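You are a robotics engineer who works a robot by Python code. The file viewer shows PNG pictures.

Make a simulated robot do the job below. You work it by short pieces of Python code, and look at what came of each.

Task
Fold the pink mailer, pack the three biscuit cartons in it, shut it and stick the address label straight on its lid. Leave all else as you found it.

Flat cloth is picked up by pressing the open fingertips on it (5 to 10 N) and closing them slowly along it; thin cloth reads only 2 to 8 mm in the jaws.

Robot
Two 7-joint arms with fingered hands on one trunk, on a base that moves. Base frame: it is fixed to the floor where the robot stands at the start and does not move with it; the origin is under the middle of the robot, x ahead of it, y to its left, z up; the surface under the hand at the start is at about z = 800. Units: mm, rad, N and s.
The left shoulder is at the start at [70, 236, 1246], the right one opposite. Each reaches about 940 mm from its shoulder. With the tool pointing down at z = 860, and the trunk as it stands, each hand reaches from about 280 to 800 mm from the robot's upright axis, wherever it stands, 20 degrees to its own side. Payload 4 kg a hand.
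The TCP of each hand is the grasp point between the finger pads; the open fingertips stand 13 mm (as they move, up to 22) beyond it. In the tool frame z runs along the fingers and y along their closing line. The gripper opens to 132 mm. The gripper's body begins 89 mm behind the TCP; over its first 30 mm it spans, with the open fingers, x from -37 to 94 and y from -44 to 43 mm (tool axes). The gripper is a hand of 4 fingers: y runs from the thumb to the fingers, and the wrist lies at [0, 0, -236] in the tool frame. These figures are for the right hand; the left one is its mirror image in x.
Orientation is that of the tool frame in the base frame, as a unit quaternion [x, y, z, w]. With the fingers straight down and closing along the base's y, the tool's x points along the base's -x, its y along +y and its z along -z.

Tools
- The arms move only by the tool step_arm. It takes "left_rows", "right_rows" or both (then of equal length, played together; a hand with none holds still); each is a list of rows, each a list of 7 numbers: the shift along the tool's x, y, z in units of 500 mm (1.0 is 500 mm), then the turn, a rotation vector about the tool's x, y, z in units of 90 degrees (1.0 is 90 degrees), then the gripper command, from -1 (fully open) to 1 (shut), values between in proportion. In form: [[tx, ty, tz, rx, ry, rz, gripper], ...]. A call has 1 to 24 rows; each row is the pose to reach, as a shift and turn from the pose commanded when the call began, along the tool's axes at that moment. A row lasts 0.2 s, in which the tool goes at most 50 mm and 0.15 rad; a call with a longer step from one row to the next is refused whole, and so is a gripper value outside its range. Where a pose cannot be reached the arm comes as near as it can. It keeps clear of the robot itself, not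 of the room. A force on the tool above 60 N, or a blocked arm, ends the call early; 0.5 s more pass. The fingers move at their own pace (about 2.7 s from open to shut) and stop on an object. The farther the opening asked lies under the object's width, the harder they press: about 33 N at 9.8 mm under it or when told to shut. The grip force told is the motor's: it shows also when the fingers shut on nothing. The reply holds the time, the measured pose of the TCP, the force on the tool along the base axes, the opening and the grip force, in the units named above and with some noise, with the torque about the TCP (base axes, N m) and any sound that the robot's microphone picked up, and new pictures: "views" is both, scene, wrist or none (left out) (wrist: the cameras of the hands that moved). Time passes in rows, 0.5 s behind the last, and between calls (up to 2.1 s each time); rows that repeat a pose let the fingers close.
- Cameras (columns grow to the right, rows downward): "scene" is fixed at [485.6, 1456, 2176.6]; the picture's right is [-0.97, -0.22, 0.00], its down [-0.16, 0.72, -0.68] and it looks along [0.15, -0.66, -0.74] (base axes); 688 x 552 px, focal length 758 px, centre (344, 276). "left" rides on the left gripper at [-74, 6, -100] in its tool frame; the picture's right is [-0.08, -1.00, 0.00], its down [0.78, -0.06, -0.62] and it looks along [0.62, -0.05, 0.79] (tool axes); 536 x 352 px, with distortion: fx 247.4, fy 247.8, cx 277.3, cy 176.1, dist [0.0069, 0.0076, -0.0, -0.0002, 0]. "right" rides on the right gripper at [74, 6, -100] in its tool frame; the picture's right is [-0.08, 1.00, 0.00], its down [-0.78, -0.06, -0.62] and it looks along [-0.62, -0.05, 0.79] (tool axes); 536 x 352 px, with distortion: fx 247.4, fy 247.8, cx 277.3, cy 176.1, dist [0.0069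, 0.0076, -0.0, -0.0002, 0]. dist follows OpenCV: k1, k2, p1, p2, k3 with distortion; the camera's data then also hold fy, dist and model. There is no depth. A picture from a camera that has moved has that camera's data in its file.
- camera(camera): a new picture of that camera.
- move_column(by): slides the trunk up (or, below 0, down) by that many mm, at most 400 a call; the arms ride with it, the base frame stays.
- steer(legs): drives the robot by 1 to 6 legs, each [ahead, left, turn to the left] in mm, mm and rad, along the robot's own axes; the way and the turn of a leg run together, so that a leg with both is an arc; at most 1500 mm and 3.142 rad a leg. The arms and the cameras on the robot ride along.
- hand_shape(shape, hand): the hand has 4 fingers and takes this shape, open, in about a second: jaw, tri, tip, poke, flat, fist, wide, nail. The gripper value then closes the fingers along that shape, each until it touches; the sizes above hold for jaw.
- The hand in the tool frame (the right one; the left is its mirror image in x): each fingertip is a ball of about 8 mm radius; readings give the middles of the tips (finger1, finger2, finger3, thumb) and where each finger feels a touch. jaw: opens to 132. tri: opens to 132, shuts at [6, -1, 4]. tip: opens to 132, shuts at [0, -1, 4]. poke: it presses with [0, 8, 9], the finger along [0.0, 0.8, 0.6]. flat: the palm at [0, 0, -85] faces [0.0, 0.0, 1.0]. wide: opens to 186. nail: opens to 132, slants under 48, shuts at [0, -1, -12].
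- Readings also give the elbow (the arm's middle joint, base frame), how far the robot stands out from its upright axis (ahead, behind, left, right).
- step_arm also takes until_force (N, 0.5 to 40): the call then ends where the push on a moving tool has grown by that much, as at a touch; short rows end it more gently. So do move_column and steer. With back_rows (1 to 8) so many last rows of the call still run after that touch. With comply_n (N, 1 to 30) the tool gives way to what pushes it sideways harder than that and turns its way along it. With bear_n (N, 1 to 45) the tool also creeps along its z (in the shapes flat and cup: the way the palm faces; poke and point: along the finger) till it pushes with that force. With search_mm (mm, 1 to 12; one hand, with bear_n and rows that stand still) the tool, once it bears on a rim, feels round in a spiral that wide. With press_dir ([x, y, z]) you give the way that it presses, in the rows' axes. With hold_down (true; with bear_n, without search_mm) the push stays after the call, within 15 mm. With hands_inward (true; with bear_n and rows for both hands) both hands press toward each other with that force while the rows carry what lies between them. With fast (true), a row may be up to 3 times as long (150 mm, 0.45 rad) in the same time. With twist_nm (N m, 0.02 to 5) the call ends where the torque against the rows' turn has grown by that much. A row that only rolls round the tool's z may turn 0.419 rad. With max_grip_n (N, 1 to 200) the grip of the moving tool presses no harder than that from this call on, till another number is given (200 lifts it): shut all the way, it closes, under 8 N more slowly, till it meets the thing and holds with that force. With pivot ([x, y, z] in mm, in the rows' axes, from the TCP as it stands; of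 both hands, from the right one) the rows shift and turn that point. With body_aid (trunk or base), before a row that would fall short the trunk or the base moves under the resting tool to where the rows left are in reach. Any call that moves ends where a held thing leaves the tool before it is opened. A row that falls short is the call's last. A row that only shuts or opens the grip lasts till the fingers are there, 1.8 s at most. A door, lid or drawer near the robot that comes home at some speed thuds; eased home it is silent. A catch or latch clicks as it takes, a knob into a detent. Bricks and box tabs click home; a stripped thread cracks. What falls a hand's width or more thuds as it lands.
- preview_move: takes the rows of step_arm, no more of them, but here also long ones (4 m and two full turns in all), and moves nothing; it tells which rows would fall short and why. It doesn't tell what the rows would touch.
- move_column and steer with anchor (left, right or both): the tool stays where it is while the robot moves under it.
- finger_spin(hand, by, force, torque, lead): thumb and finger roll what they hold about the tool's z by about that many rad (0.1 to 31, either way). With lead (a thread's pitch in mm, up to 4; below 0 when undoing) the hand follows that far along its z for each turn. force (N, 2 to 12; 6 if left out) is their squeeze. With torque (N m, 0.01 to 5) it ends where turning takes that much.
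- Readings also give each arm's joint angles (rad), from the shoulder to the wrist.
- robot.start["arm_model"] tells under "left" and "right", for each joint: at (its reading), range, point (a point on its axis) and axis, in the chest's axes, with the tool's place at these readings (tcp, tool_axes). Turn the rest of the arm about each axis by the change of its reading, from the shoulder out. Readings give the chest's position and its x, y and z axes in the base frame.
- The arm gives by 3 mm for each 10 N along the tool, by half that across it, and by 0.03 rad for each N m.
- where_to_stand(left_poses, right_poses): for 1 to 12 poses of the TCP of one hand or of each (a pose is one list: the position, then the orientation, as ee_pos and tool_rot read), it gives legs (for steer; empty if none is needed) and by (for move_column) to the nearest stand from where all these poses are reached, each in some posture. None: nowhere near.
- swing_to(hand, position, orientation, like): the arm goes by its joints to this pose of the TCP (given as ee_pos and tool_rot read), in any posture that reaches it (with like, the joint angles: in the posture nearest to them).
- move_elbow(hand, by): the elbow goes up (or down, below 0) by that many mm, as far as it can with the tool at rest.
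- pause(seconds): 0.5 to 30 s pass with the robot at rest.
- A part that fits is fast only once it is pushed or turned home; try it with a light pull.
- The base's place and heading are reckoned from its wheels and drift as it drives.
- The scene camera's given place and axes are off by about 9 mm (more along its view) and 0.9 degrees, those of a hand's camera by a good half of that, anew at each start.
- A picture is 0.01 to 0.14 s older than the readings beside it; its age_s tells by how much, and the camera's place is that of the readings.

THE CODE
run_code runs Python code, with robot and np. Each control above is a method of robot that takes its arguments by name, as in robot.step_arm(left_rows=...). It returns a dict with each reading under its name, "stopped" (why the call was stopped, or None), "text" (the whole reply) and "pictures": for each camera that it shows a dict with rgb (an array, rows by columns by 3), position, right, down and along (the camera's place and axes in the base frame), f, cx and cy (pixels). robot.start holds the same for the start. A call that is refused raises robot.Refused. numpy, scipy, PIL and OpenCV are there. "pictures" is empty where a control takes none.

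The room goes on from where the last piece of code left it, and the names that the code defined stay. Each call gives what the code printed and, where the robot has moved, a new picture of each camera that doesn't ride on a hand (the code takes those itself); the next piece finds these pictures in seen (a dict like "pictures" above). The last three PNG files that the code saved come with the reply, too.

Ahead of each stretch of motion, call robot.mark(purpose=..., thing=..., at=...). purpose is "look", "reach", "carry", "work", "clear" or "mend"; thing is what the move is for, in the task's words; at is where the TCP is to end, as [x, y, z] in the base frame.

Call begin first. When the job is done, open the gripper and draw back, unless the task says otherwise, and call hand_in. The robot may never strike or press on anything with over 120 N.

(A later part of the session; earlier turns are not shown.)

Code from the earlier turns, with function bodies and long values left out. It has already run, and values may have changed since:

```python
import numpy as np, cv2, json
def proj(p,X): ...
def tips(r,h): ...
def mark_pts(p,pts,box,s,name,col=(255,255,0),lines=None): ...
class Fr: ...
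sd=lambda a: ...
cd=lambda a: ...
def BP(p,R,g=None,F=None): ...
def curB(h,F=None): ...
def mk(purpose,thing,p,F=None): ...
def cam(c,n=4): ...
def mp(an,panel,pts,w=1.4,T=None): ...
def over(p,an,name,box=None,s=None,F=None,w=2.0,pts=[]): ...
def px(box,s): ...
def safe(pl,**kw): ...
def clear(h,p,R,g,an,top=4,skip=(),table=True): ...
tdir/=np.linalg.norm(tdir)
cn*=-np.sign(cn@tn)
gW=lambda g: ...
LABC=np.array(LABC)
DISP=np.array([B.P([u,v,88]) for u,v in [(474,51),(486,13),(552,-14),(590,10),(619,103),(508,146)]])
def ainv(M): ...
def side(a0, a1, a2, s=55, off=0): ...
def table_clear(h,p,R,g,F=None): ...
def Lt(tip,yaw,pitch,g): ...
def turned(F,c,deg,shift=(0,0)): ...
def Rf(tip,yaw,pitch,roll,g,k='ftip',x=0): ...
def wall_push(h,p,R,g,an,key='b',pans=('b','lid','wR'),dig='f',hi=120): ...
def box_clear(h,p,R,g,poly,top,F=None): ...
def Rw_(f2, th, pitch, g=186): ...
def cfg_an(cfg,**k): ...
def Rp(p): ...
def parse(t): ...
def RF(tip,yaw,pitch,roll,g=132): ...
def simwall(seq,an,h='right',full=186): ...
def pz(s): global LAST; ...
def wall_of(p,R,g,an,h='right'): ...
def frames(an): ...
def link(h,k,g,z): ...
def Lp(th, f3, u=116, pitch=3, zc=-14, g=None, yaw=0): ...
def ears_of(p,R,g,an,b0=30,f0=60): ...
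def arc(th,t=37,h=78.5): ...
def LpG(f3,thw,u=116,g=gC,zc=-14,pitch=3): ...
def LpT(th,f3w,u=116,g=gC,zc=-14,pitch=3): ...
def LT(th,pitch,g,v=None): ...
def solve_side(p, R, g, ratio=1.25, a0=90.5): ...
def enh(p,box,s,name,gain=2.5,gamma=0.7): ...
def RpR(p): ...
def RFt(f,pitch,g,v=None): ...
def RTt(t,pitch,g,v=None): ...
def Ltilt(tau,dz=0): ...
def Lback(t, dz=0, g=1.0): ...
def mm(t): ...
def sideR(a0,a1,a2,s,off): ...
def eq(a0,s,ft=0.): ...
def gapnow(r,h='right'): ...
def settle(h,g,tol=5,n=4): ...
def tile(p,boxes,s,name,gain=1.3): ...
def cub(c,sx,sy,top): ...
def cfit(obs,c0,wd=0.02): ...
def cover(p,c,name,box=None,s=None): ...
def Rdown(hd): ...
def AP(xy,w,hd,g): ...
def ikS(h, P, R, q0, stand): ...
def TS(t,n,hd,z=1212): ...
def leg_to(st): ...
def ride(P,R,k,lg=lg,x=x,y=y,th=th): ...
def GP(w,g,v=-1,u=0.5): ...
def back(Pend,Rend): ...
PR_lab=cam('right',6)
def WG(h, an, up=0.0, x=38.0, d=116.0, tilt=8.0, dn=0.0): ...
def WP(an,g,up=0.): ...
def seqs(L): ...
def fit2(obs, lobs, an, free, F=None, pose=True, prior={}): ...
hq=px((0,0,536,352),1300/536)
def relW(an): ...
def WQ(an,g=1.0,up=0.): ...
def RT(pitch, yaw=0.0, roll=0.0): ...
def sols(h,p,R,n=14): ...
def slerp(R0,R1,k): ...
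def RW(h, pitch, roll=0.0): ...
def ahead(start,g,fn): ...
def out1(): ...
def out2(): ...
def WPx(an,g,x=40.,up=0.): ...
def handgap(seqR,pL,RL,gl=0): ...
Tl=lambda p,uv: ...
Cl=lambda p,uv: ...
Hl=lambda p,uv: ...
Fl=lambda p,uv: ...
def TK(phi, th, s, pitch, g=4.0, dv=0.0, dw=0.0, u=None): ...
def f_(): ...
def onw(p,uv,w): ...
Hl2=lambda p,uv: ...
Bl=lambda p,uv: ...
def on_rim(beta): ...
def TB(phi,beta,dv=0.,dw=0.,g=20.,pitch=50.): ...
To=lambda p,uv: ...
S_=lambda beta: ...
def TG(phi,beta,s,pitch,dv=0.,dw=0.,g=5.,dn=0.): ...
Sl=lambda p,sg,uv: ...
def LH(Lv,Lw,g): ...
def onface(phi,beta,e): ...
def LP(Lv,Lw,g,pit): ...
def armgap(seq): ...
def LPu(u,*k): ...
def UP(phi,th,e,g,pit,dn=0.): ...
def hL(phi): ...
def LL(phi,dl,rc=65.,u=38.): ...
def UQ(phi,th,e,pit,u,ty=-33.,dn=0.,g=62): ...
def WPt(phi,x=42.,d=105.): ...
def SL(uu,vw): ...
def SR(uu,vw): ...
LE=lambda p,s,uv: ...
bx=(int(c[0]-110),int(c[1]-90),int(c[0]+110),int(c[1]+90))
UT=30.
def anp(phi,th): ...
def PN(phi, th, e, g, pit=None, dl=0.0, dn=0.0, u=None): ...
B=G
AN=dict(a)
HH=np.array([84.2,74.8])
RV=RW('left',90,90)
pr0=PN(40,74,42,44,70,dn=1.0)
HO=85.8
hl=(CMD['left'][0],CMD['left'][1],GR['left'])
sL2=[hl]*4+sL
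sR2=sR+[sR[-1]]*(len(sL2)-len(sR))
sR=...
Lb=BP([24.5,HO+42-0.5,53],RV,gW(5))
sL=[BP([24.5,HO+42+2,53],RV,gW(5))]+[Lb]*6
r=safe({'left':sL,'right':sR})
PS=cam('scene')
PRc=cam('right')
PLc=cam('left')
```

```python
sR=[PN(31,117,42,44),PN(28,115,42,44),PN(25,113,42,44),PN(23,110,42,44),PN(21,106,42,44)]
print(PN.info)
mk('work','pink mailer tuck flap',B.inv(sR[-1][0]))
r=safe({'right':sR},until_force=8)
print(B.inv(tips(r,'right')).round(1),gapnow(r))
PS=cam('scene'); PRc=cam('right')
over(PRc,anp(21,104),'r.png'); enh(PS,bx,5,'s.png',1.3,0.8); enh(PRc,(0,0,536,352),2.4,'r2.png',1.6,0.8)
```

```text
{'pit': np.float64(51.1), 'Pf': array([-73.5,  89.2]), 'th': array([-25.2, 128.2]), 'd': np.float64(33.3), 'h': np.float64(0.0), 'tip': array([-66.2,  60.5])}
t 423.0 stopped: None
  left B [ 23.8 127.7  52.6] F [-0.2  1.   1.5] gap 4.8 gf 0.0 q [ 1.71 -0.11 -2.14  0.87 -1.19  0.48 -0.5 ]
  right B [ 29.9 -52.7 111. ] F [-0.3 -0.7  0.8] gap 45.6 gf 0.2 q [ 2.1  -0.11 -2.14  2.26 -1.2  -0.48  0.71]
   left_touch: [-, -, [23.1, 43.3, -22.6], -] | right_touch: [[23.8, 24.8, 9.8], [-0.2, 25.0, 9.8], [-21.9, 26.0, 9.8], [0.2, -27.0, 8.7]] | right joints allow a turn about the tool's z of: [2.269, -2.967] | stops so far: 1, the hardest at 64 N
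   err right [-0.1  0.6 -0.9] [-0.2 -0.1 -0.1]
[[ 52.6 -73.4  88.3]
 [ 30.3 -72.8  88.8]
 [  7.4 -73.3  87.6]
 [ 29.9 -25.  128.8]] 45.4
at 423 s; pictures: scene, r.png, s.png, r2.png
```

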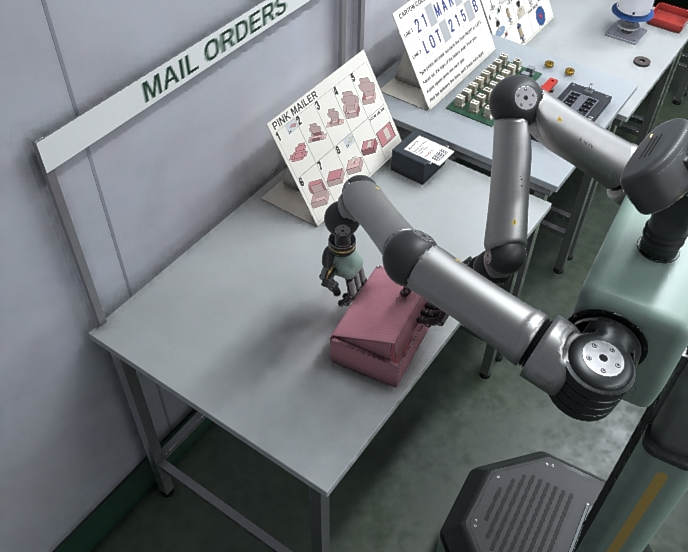

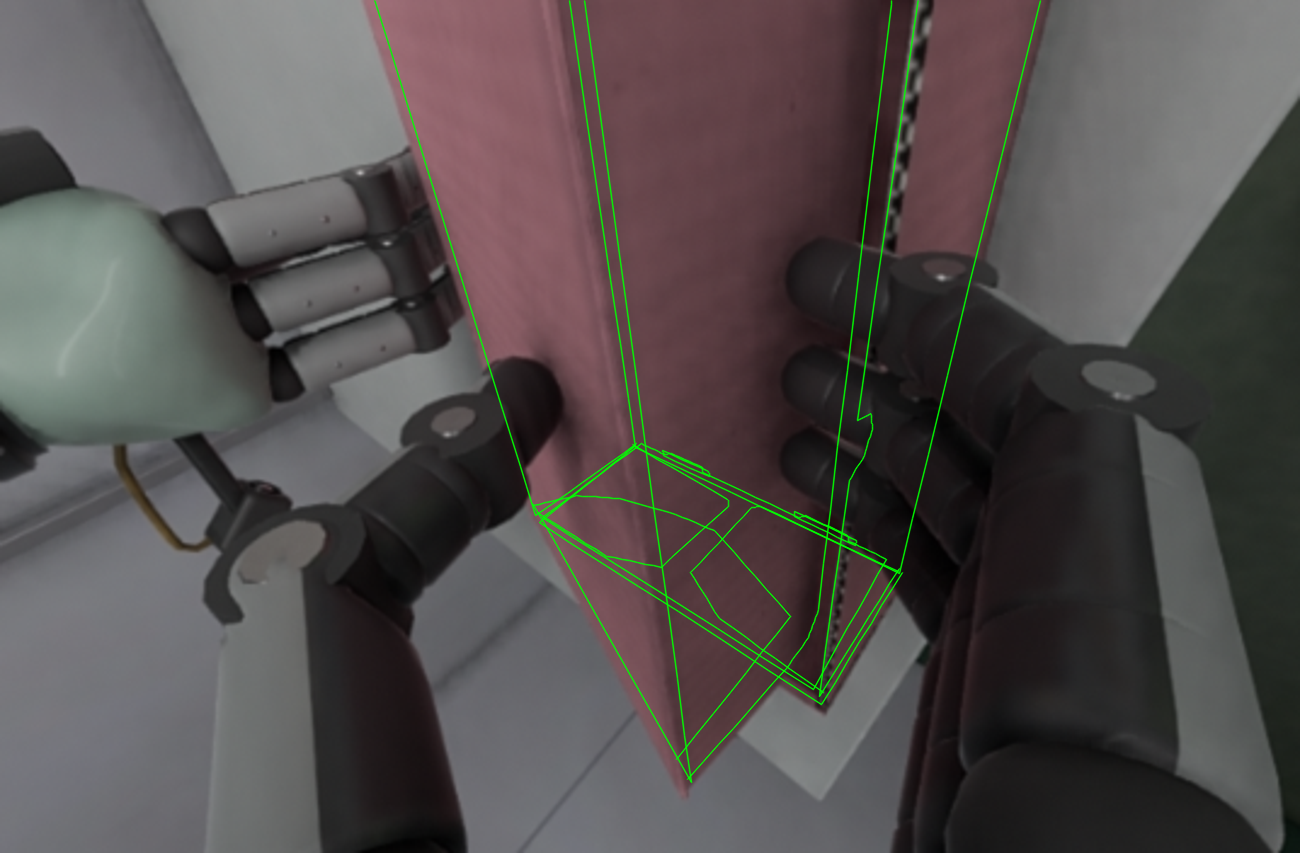

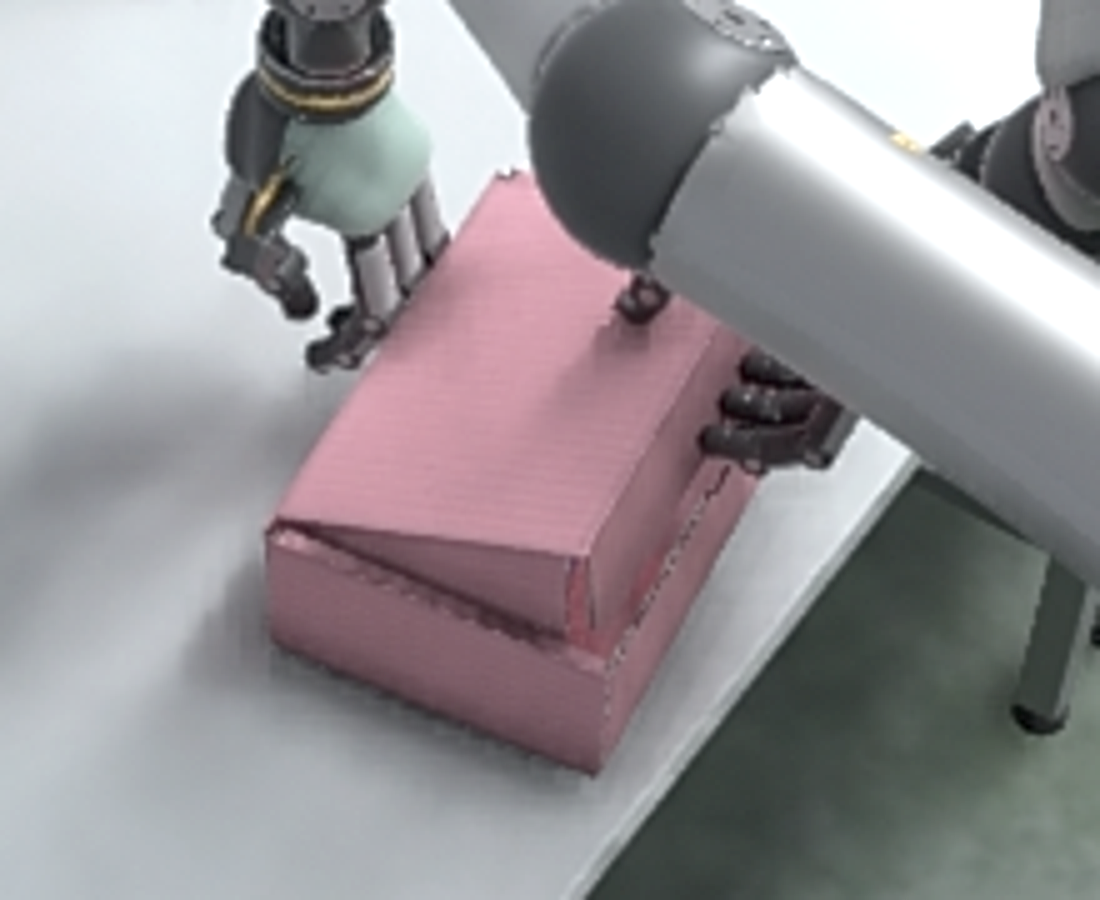

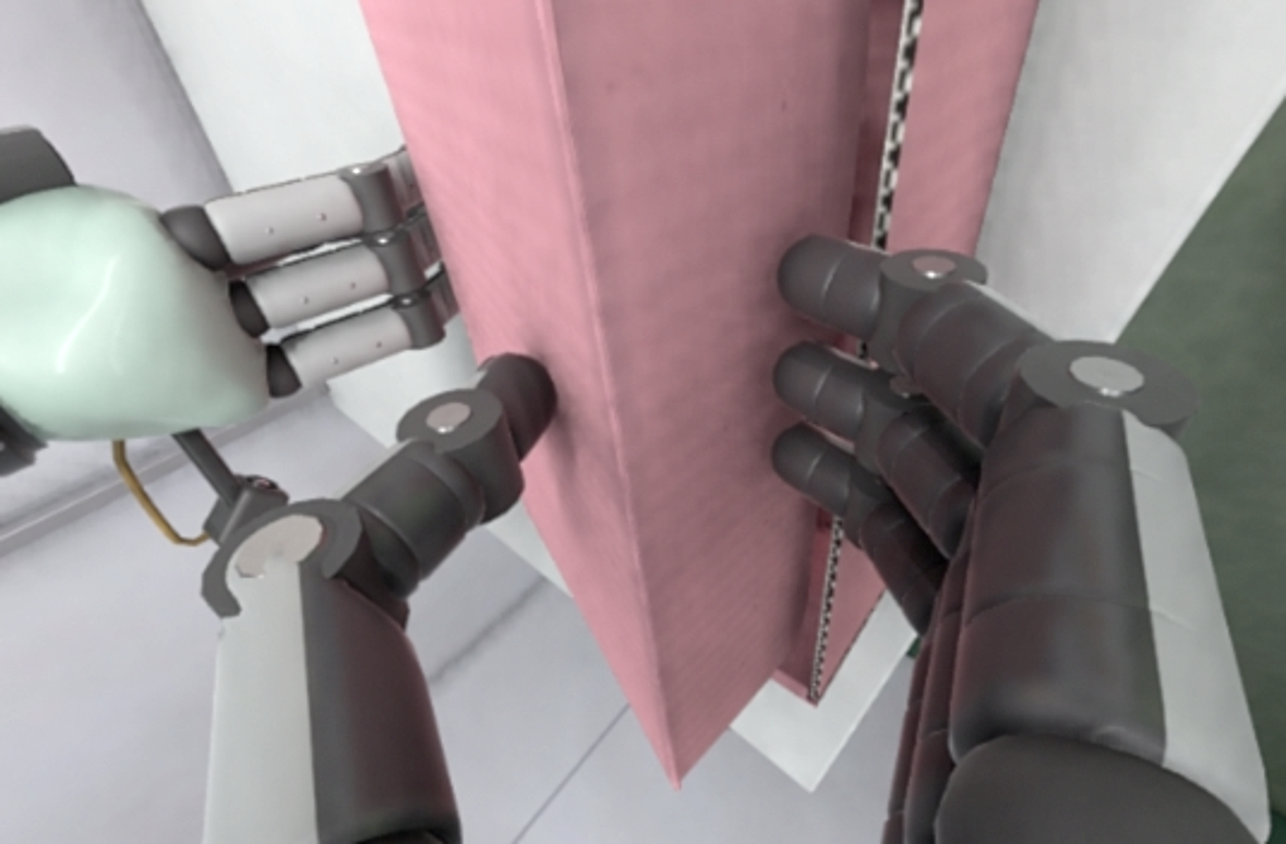

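```python
def TH(phi,d,pit,g=44,dl=0.,u=None):
    C=HH+154.6*np.array([-cd(phi),sd(phi)]); U=C+d*np.array([cd(phi),-sd(phi)])+(10.6+dl)*np.array([sd(phi),cd(phi)])
    R=RW('right',pit,90); return BP(np.r_[UT if u is None else u,U]-R@np.array([0,-10-g/2,4.]),R,gW(g))
S=[(19.5,32,57,101),(17,31,63,99),(14,30,68,97),(11,29,71,96),(8,28,73,95),(5,27,74,95),(2.5,26,74,95),(0,25,74,95)]
for phi,d,pit,th in S:
    p=TH(phi,d,pit); print(phi,B.inv(p[0]).round(1),clear('right',B.inv(p[0]),B.R.T@p[1],44,anp(phi,th),3))
sR=[TH(*s[:3]) for s in S]
print(armgap(sR))
```

```text
19.5 [ 30.  -56.8 111.6] [(-0.4, 'lid', 'thtip'), (2.6, 'tuck', 'f1tip'), (7.8, 'f', 'f1tip')]
17 [ 30.  -61.2 110.1] [(-0.4, 'lid', 'thtip'), (8.2, 'tuck', 'f3tip'), (9.6, 'f', 'f1tip')]
14 [ 30.  -65.3 106.9] [(-0.3, 'lid', 'thtip'), (11.2, 'f', 'f2tip'), (13.0, 'tuck', 'f2tip')]
11 [ 30.  -68.6 102.5] [(-0.3, 'lid', 'thtip'), (11.7, 'f', 'f2tip'), (16.6, 'tuck', 'f2tip')]
8 [ 30.  -71.5  97.4] [(-0.2, 'lid', 'thtip'), (12.2, 'f', 'f1tip'), (18.9, 'tuck', 'thtip')]
5 [ 30.  -73.9  91.5] [(-0.2, 'lid', 'thtip'), (13.1, 'f', 'f1tip'), (17.9, 'tuck', 'thtip')]
2.5 [ 30.  -75.7  86. ] [(-0.2, 'lid', 'thtip'), (14.6, 'f', 'f2tip'), (17.0, 'tuck', 'thtip')]
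0 [ 30.  -77.3  80.4] [(-0.2, 'lid', 'thtip'), (16.1, 'tuck', 'thtip'), (16.2, 'f', 'f1tip')]
[(75.8, 4, 'wrist', 'forearm'), (77.4, 5, 'wrist', 'forearm'), (77.7, 3, 'wrist', 'forearm')]
at 423 s; pictures: none, as the robot has not moved
```

```python
mk('work','pink mailer lid',B.inv(sR[-1][0]))
r=safe({'right':sR},until_force=12)
print(B.inv(tips(r,'right')).round(1),gapnow(r)); print(r['text'])
PS=cam('scene'); PRc=cam('right'); PLc=cam('left')
over(PRc,anp(0,92),'r.png'); enh(PS,bx,5,'s.png',1.3,0.8); enh(PLc,(0,0,536,352),2.4,'l.png',1.6,0.8)
```

```text
t 425.3 stopped: None
  left B [ 24.1 127.8  52.3] F [-0.1 -0.   1. ] gap 4.7 gf 0.1 q [ 1.71 -0.11 -2.14  0.87 -1.19  0.47 -0.5 ]
  right B [ 31.6 -77.   80.2] F [-0.6  1.6  2.2] gap 46.0 gf 0.1 q [ 2.01  0.09 -2.1   2.12 -1.04 -0.12  0.34]
   right_touch: [-, -, -, [0.0, -34.6, 14.2]] | right joints allow a turn about the tool's z of: [2.793, -3.491] | stops so far: 1, the hardest at 64 N
   err right [ 1.6  0.3 -0.2] [ 0.  0. -0.]
[[  54.1 -105.2   66.5]
 [  32.  -104.1   67.5]
 [   8.9 -105.    67.5]
 [  31.7  -45.1   86.1]] 45.1
clock: 425.3
left_ee_pos: [731.6, 310.2, 852.3]
left_tool_rot: [-0.614, 0.789, 0.002, 0.0]
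left_contact_force: [0.0, 0.1, 1.0]
left_moment: [0.01, -0.01, -0.01]
left_finger_gap: 4.7
left_finger_force: 0.1
left_shape: wide
left_fingertips: [[-22.4, 10.8, 4.8], [0.4, 9.9, 5.7], [23.7, 10.7, 4.2], [0.1, -12.1, 4.0]]
left_joint angles: [1.709, -0.106, -2.142, 0.871, -1.19, 0.473, -0.497]
left_elbow: [555.4, 534.4, 1241.7]
right_ee_pos: [531.3, 353.3, 880.2]
right_tool_rot: [-0.608, 0.782, -0.11, 0.086]
right_contact_force: [1.7, 0.2, 2.2]
right_moment: [-0.02, -0.06, 0.03]
right_finger_gap: 46.0
right_finger_force: 0.1
right_shape: wide
right_fingertips: [[22.5, 30.9, 5.3], [0.4, 29.6, 4.7], [-22.7, 30.4, 4.5], [0.1, -32.3, 3.1]]
right_touch: [-, -, -, [0.0, -34.6, 14.2]]
right_joint angles: [2.012, 0.087, -2.096, 2.119, -1.04, -0.124, 0.344]
right_elbow: [415.5, 145.5, 1346.2]
right joints allow a turn about the tool's z of: [2.793, -3.491]
trunk travel left (down, up): [-689.0, 251.0]
robot x, y, heading: [112.1, 490.9, -0.293]
stands out: [703.0, 288.0, 299.0, 321.0]
chest position: [116.8, 486.5, 1210.8]
chest axes: [[0.9574, -0.2887, -0.0041], [0.2887, 0.9574, 0.0001], [0.0039, -0.0013, 1.0]]
stops so far: 1, the hardest at 64 N
at 425 s; pictures: scene, r.png, s.png, l.png
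```

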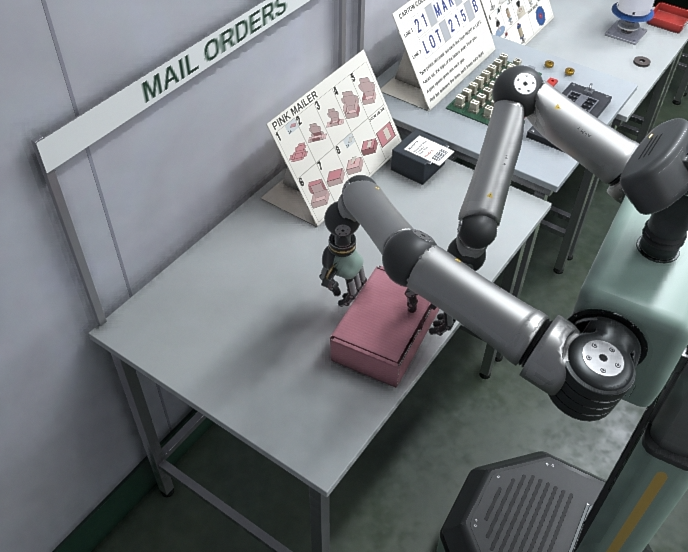

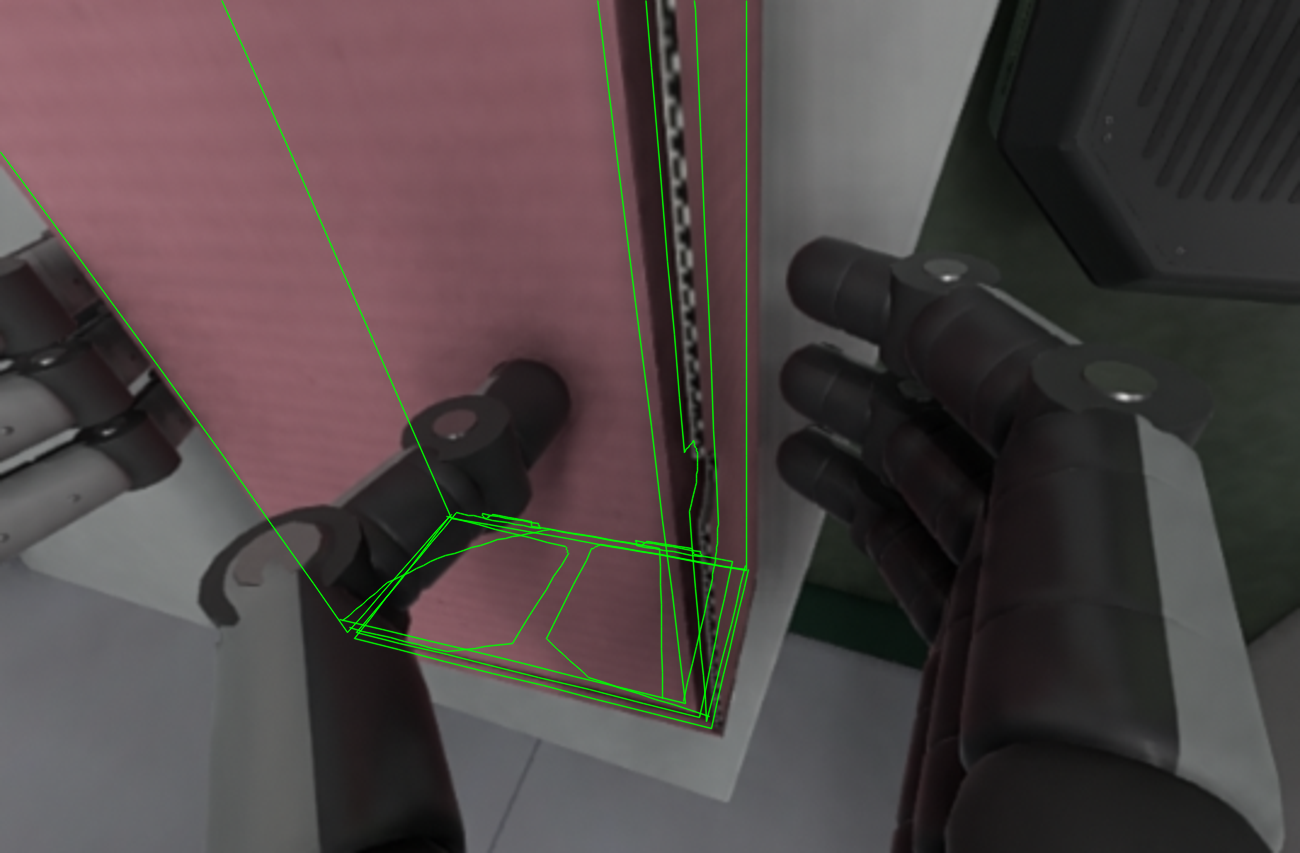

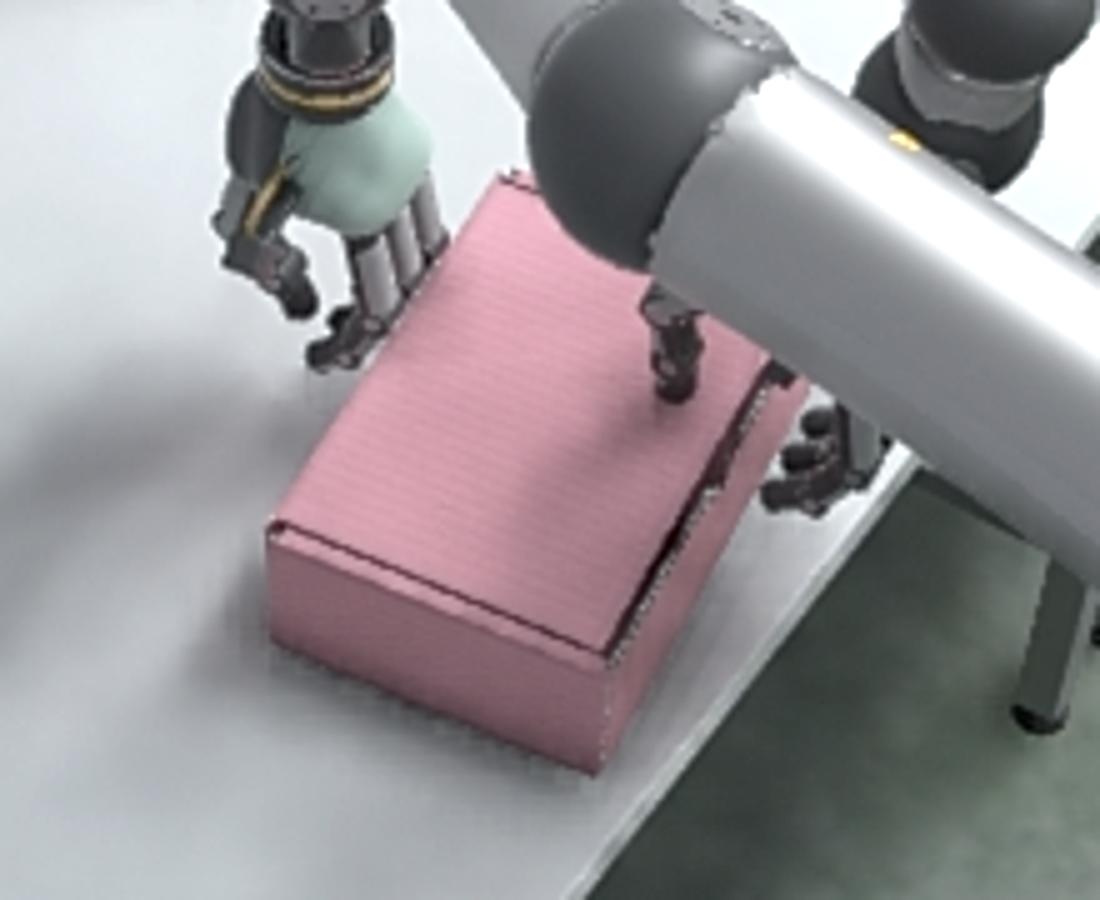

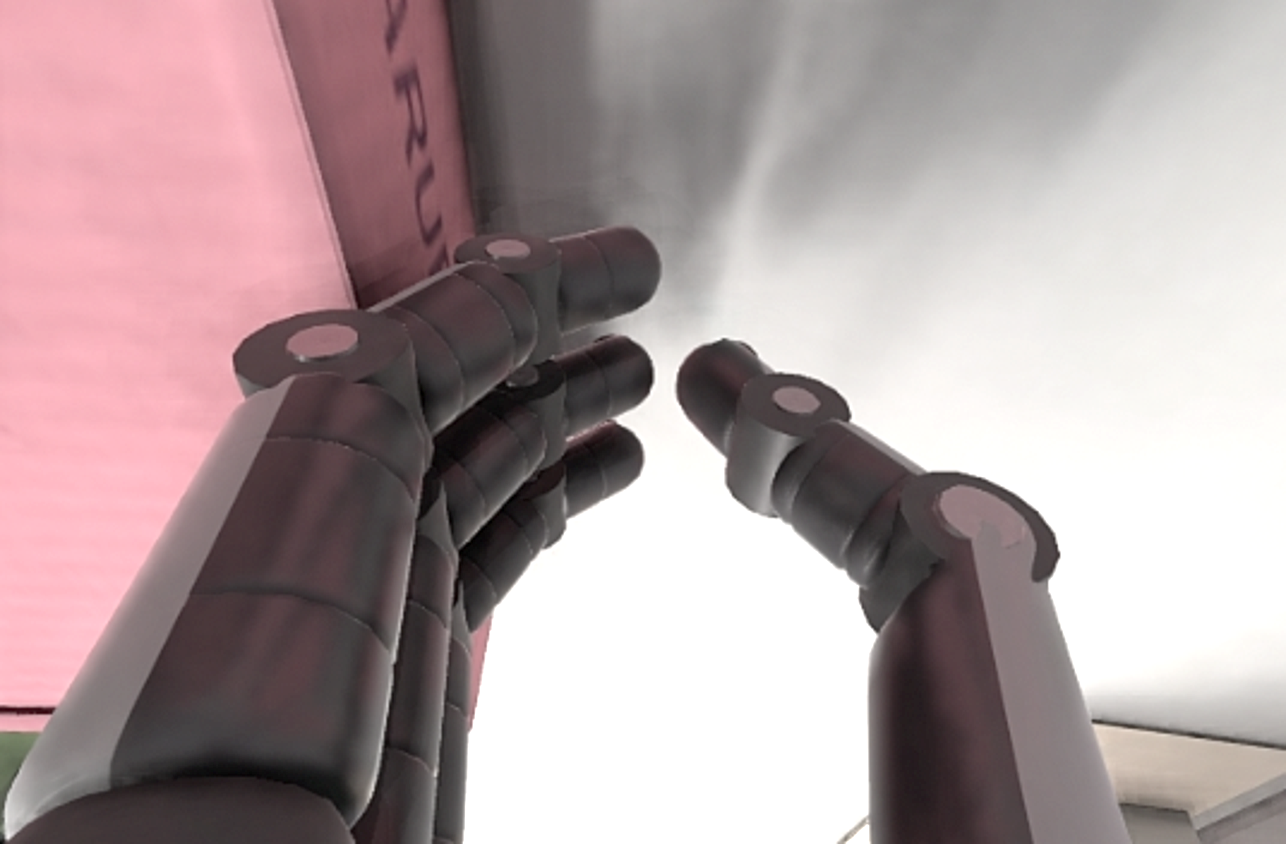

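```python
sR=[TH(0,25,74,dl=-2),TH(0,25,74,dl=-4),TH(0,25,74,dl=-6),TH(0,25,74,dl=-8)]
r=safe({'right':sR},until_force=7)
print(B.inv(tips(r,'right')).round(1),gapnow(r))
PS=cam('scene'); PRc=cam('right'); PLc=cam('left')
enh(PRc,(0,0,536,352),2.4,'r.png',1.6,0.8); enh(PS,bx,5,'s.png',1.3,0.8)
```

```text
t 426.6 stopped: stopped in row 4 (right hand): the force on the tool changed by as much as was asked; the commanded pose now lies on the row's line, as far along as the tool got
  left B [ 24.2 127.5  52.4] F [-0.1  0.4 -0.1] gap 4.7 gf 0.0 q [ 1.71 -0.11 -2.14  0.87 -1.19  0.47 -0.5 ]
  right B [ 29.5 -77.   77.7] F [-0.8 -0.9  2.5] gap 43.3 gf 0.0 q [ 2.01  0.08 -2.11  2.12 -1.03 -0.14  0.35]
   right_touch: [-, -, -, [-0.2, -35.4, 15.3]] | right joints allow a turn about the tool's z of: [2.793, -3.491] | stops so far: 1, the hardest at 64 N | stopped in row 4 (right hand): the force on the tool changed by as much as was asked; the commanded pose now lies on the row's line, as far along as the tool got
   err right [-0.4  0.3 -0.6] [ 0.6 -0.  -0.1]
[[  52.  -105.2   63.8]
 [  29.9 -104.    64.8]
 [   6.8 -104.8   64.7]
 [  29.4  -45.3   82.8]] 44.6
at 427 s; pictures: scene, r.png, s.png
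```

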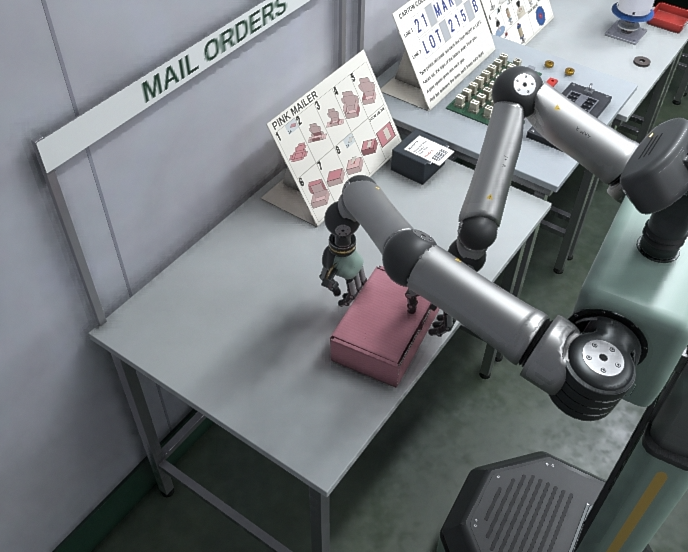

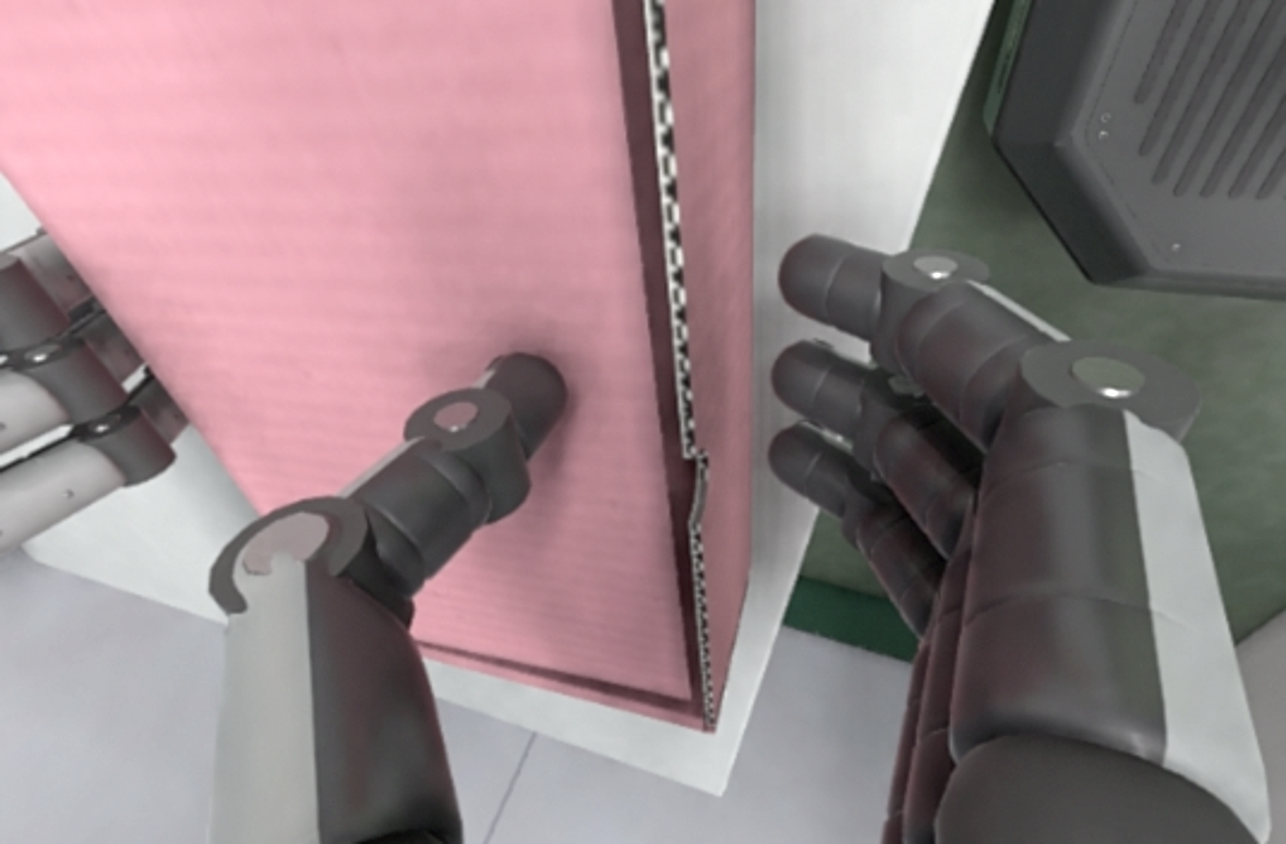

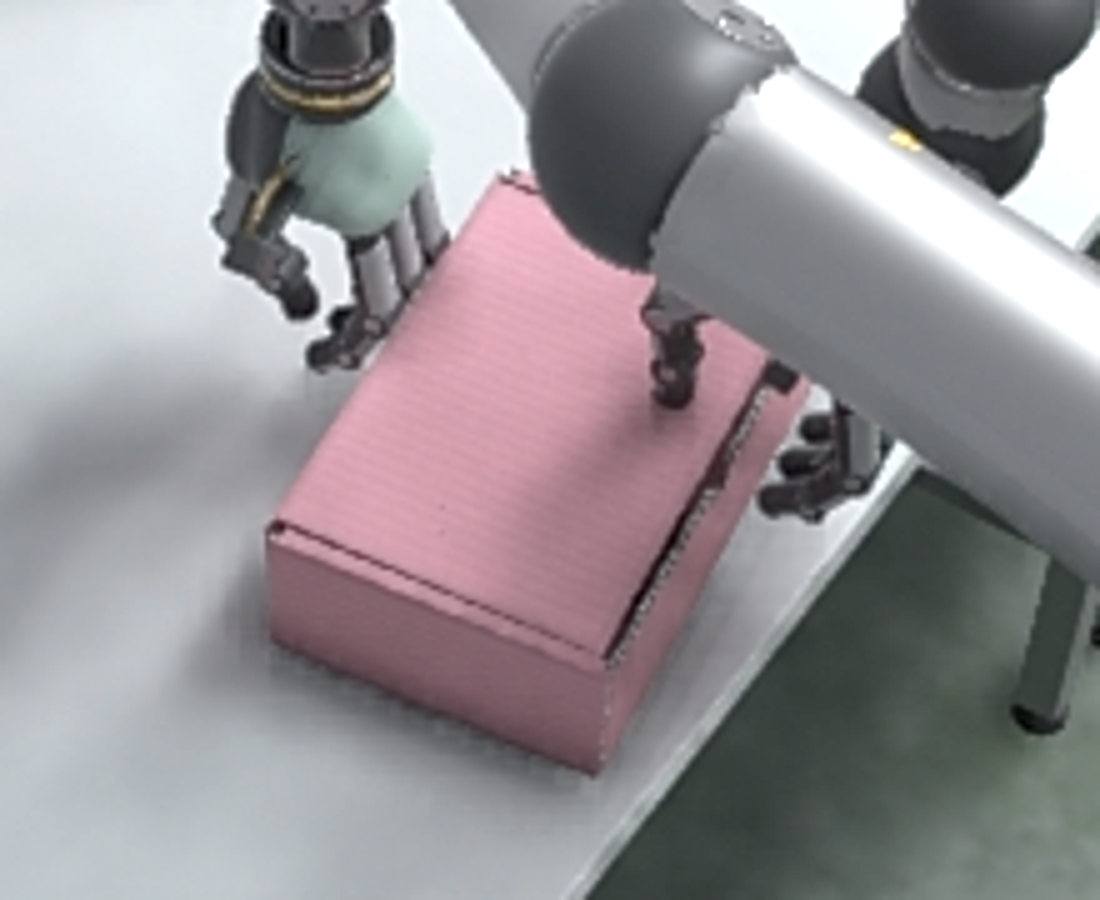

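```python
PRc0=PRc; PS0=PS
p0,R0=curB('right')
mk('clear','pink mailer lid',p0+[0,0,16])
r=safe({'right':[BP(p0+[0,0,4],R0,gW(44)),BP(p0+[0,0,10],R0,gW(44)),BP(p0+[0,0,16],R0,gW(44))]})
print(B.inv(tips(r,'right')).round(1),gapnow(r))
PS=cam('scene'); PRc=cam('right'); PLc=cam('left')
enh(PRc,(0,0,536,352),2.4,'r.png',1.6,0.8); enh(PS,bx,5,'s.png',1.3,0.8)
```

```text
t 427.7 stopped: None
  left B [ 24.3 127.9  52.7] F [-0.2  0.8  0.2] gap 4.7 gf 0.0 q [ 1.71 -0.11 -2.14  0.87 -1.19  0.47 -0.5 ]
  right B [ 30.4 -76.8  93.8] F [-0.2 -0.4  0.5] gap 45.6 gf 0.1 q [ 2.04  0.09 -2.08  2.13 -1.04 -0.09  0.35]
   right joints allow a turn about the tool's z of: [2.618, -3.491] | stops so far: 1, the hardest at 64 N
   err right [ 0.5  0.5 -0.5] [ 0.1 -0.3 -0.2]
[[  52.9 -105.1   80.2]
 [  30.8 -103.9   81.1]
 [   7.7 -104.7   80.9]
 [  30.2  -45.5   99.9]] 44.5
at 428 s; pictures: scene, r.png, s.png
```

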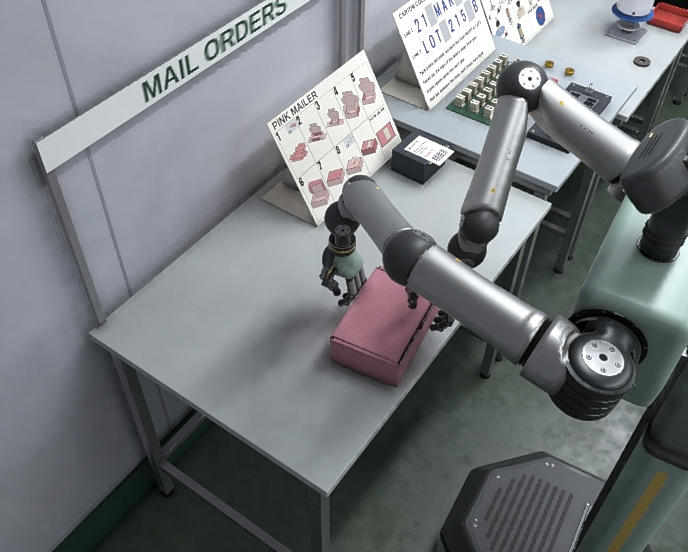

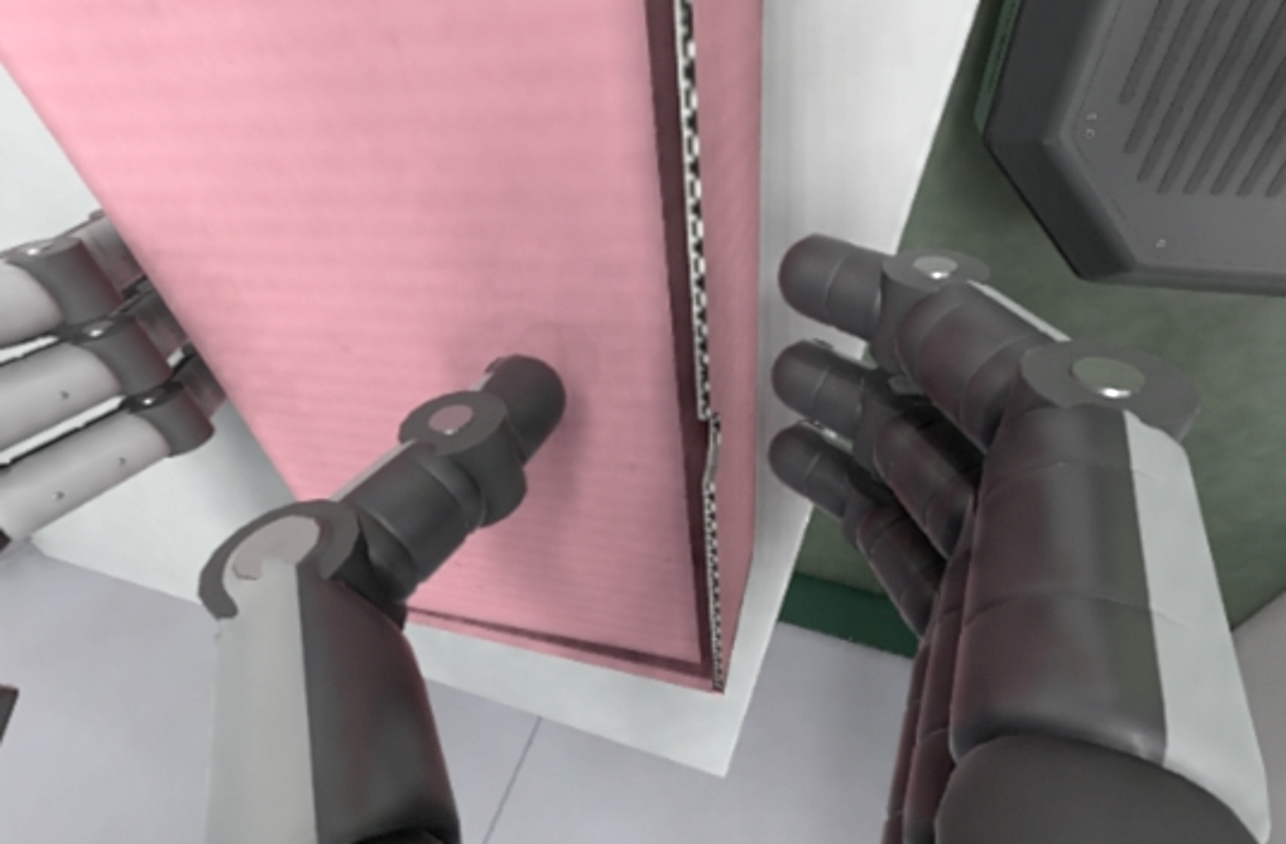

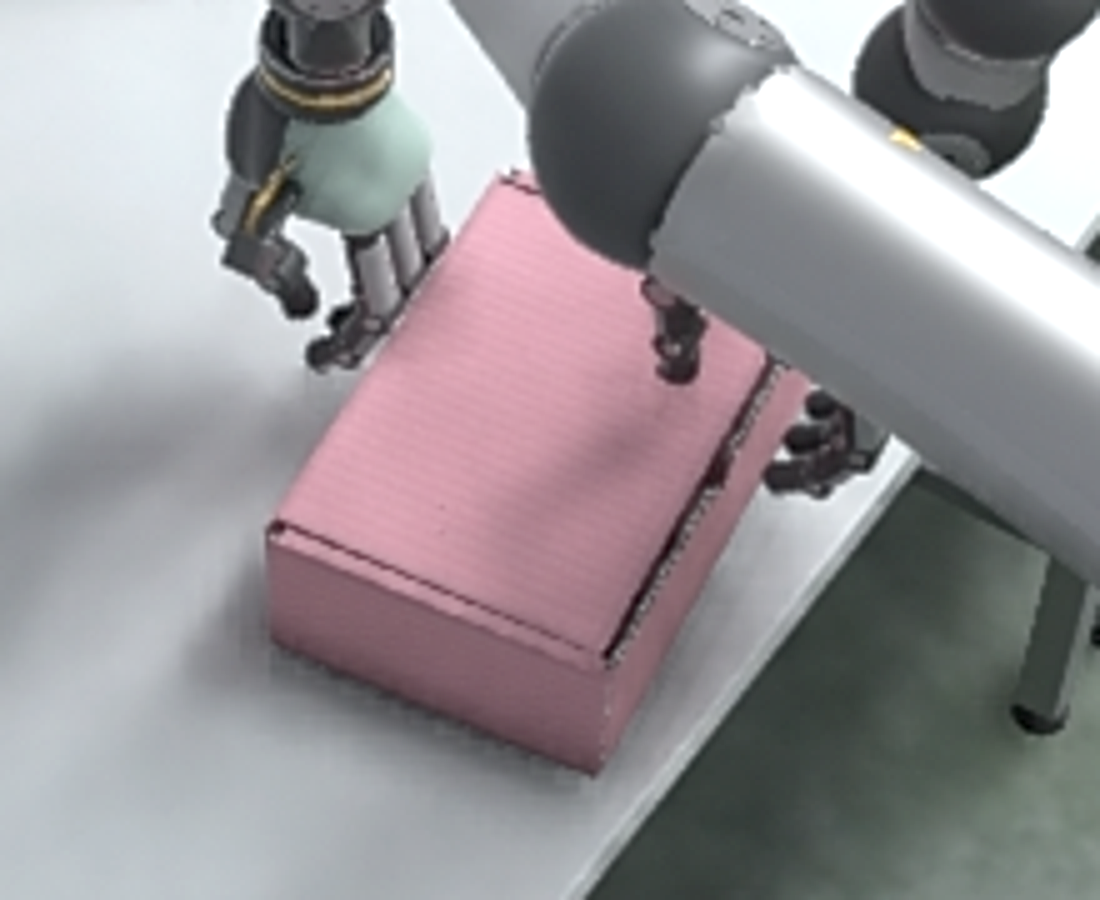

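```python
q24=px((0,0,536,352),2.4)
Fo=lambda p,uv:(p,'f',(-110,-152.8,1.4),(110,-152.8,1.4),uv)
obs=[(PRc,'f',(-119.8,-152.8,1.4),q24(720,688)),(PRc,'base',(-121,-80,0.5),q24(754,560))]
lobs=[Fo(PRc,q24(684,2)),Fo(PRc,q24(704,400)),Fo(PRc,q24(711,500)),Cl(PRc,q24(643,2)),Cl(PRc,q24(698,650)),Hl(PRc,q24(2,68)),Hl(PRc,q24(295,497)),
      (PRc,'base',(-100,-80,0.3),(100,-80,0.3),q24(763,2)),(PRc,'base',(-100,-80,0.3),(100,-80,0.3),q24(757,400))]
G,a=fit2(obs,lobs,anp(-0.5,88),['b','f','lid'],prior={'lid':0.3})
print('phi',180-a['b']-a['lid'],mp(a,'lid',[(0,152.8),(0,307.4)]))
c=proj(PS,np.array([607,-220,887.])).ravel(); bD=(int(c[0]-55),int(c[1]-45),int(c[0]+55),int(c[1]+45))
mark_pts(PS,list(LABC),bD,10,'s.png',col=(255,0,0))
enh(PR_lab,(0,0,536,352),2.4,'r.png',1.2,0.8)
print(np.round(LABC,1)); print(np.round(DISP,1)); print(PR_lab['position'],PR_lab['along'])
```

```text
res [-0.2  3.   0.2 -2.9 -0.  -0.2  0.6  0.3 -0.1 -1.4 -0.4 -0.   0.1  0.
  0.2  0.   1.3]
shift [-9.3 -2.3  0. ] turn 0.18 {'b': 84.7, 'f': 90.7, 'lid': 98.6}
phi -3.3229097043457045 [[  0.          85.9574134   74.68913538]
 [  0.         -68.38266069  65.72802325]]
[[ 572.  -165.5  882.3]
 [ 540.1 -228.9  889.1]
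 [ 673.8 -210.5  884.1]
 [ 641.6 -274.9  889.3]]
[[ 610.8 -156.4  888. ]
 [ 572.  -165.4  888. ]
 [ 540.  -229.2  888. ]
 [ 561.  -268.9  888. ]
 [ 651.4 -305.   888. ]
 [ 702.9 -197.6  888. ]]
[ 509.54605907 -167.88746177 1030.80282651] [ 0.46334829  0.40790742 -0.78671463]
at 428 s; pictures: s.png, r.png
```

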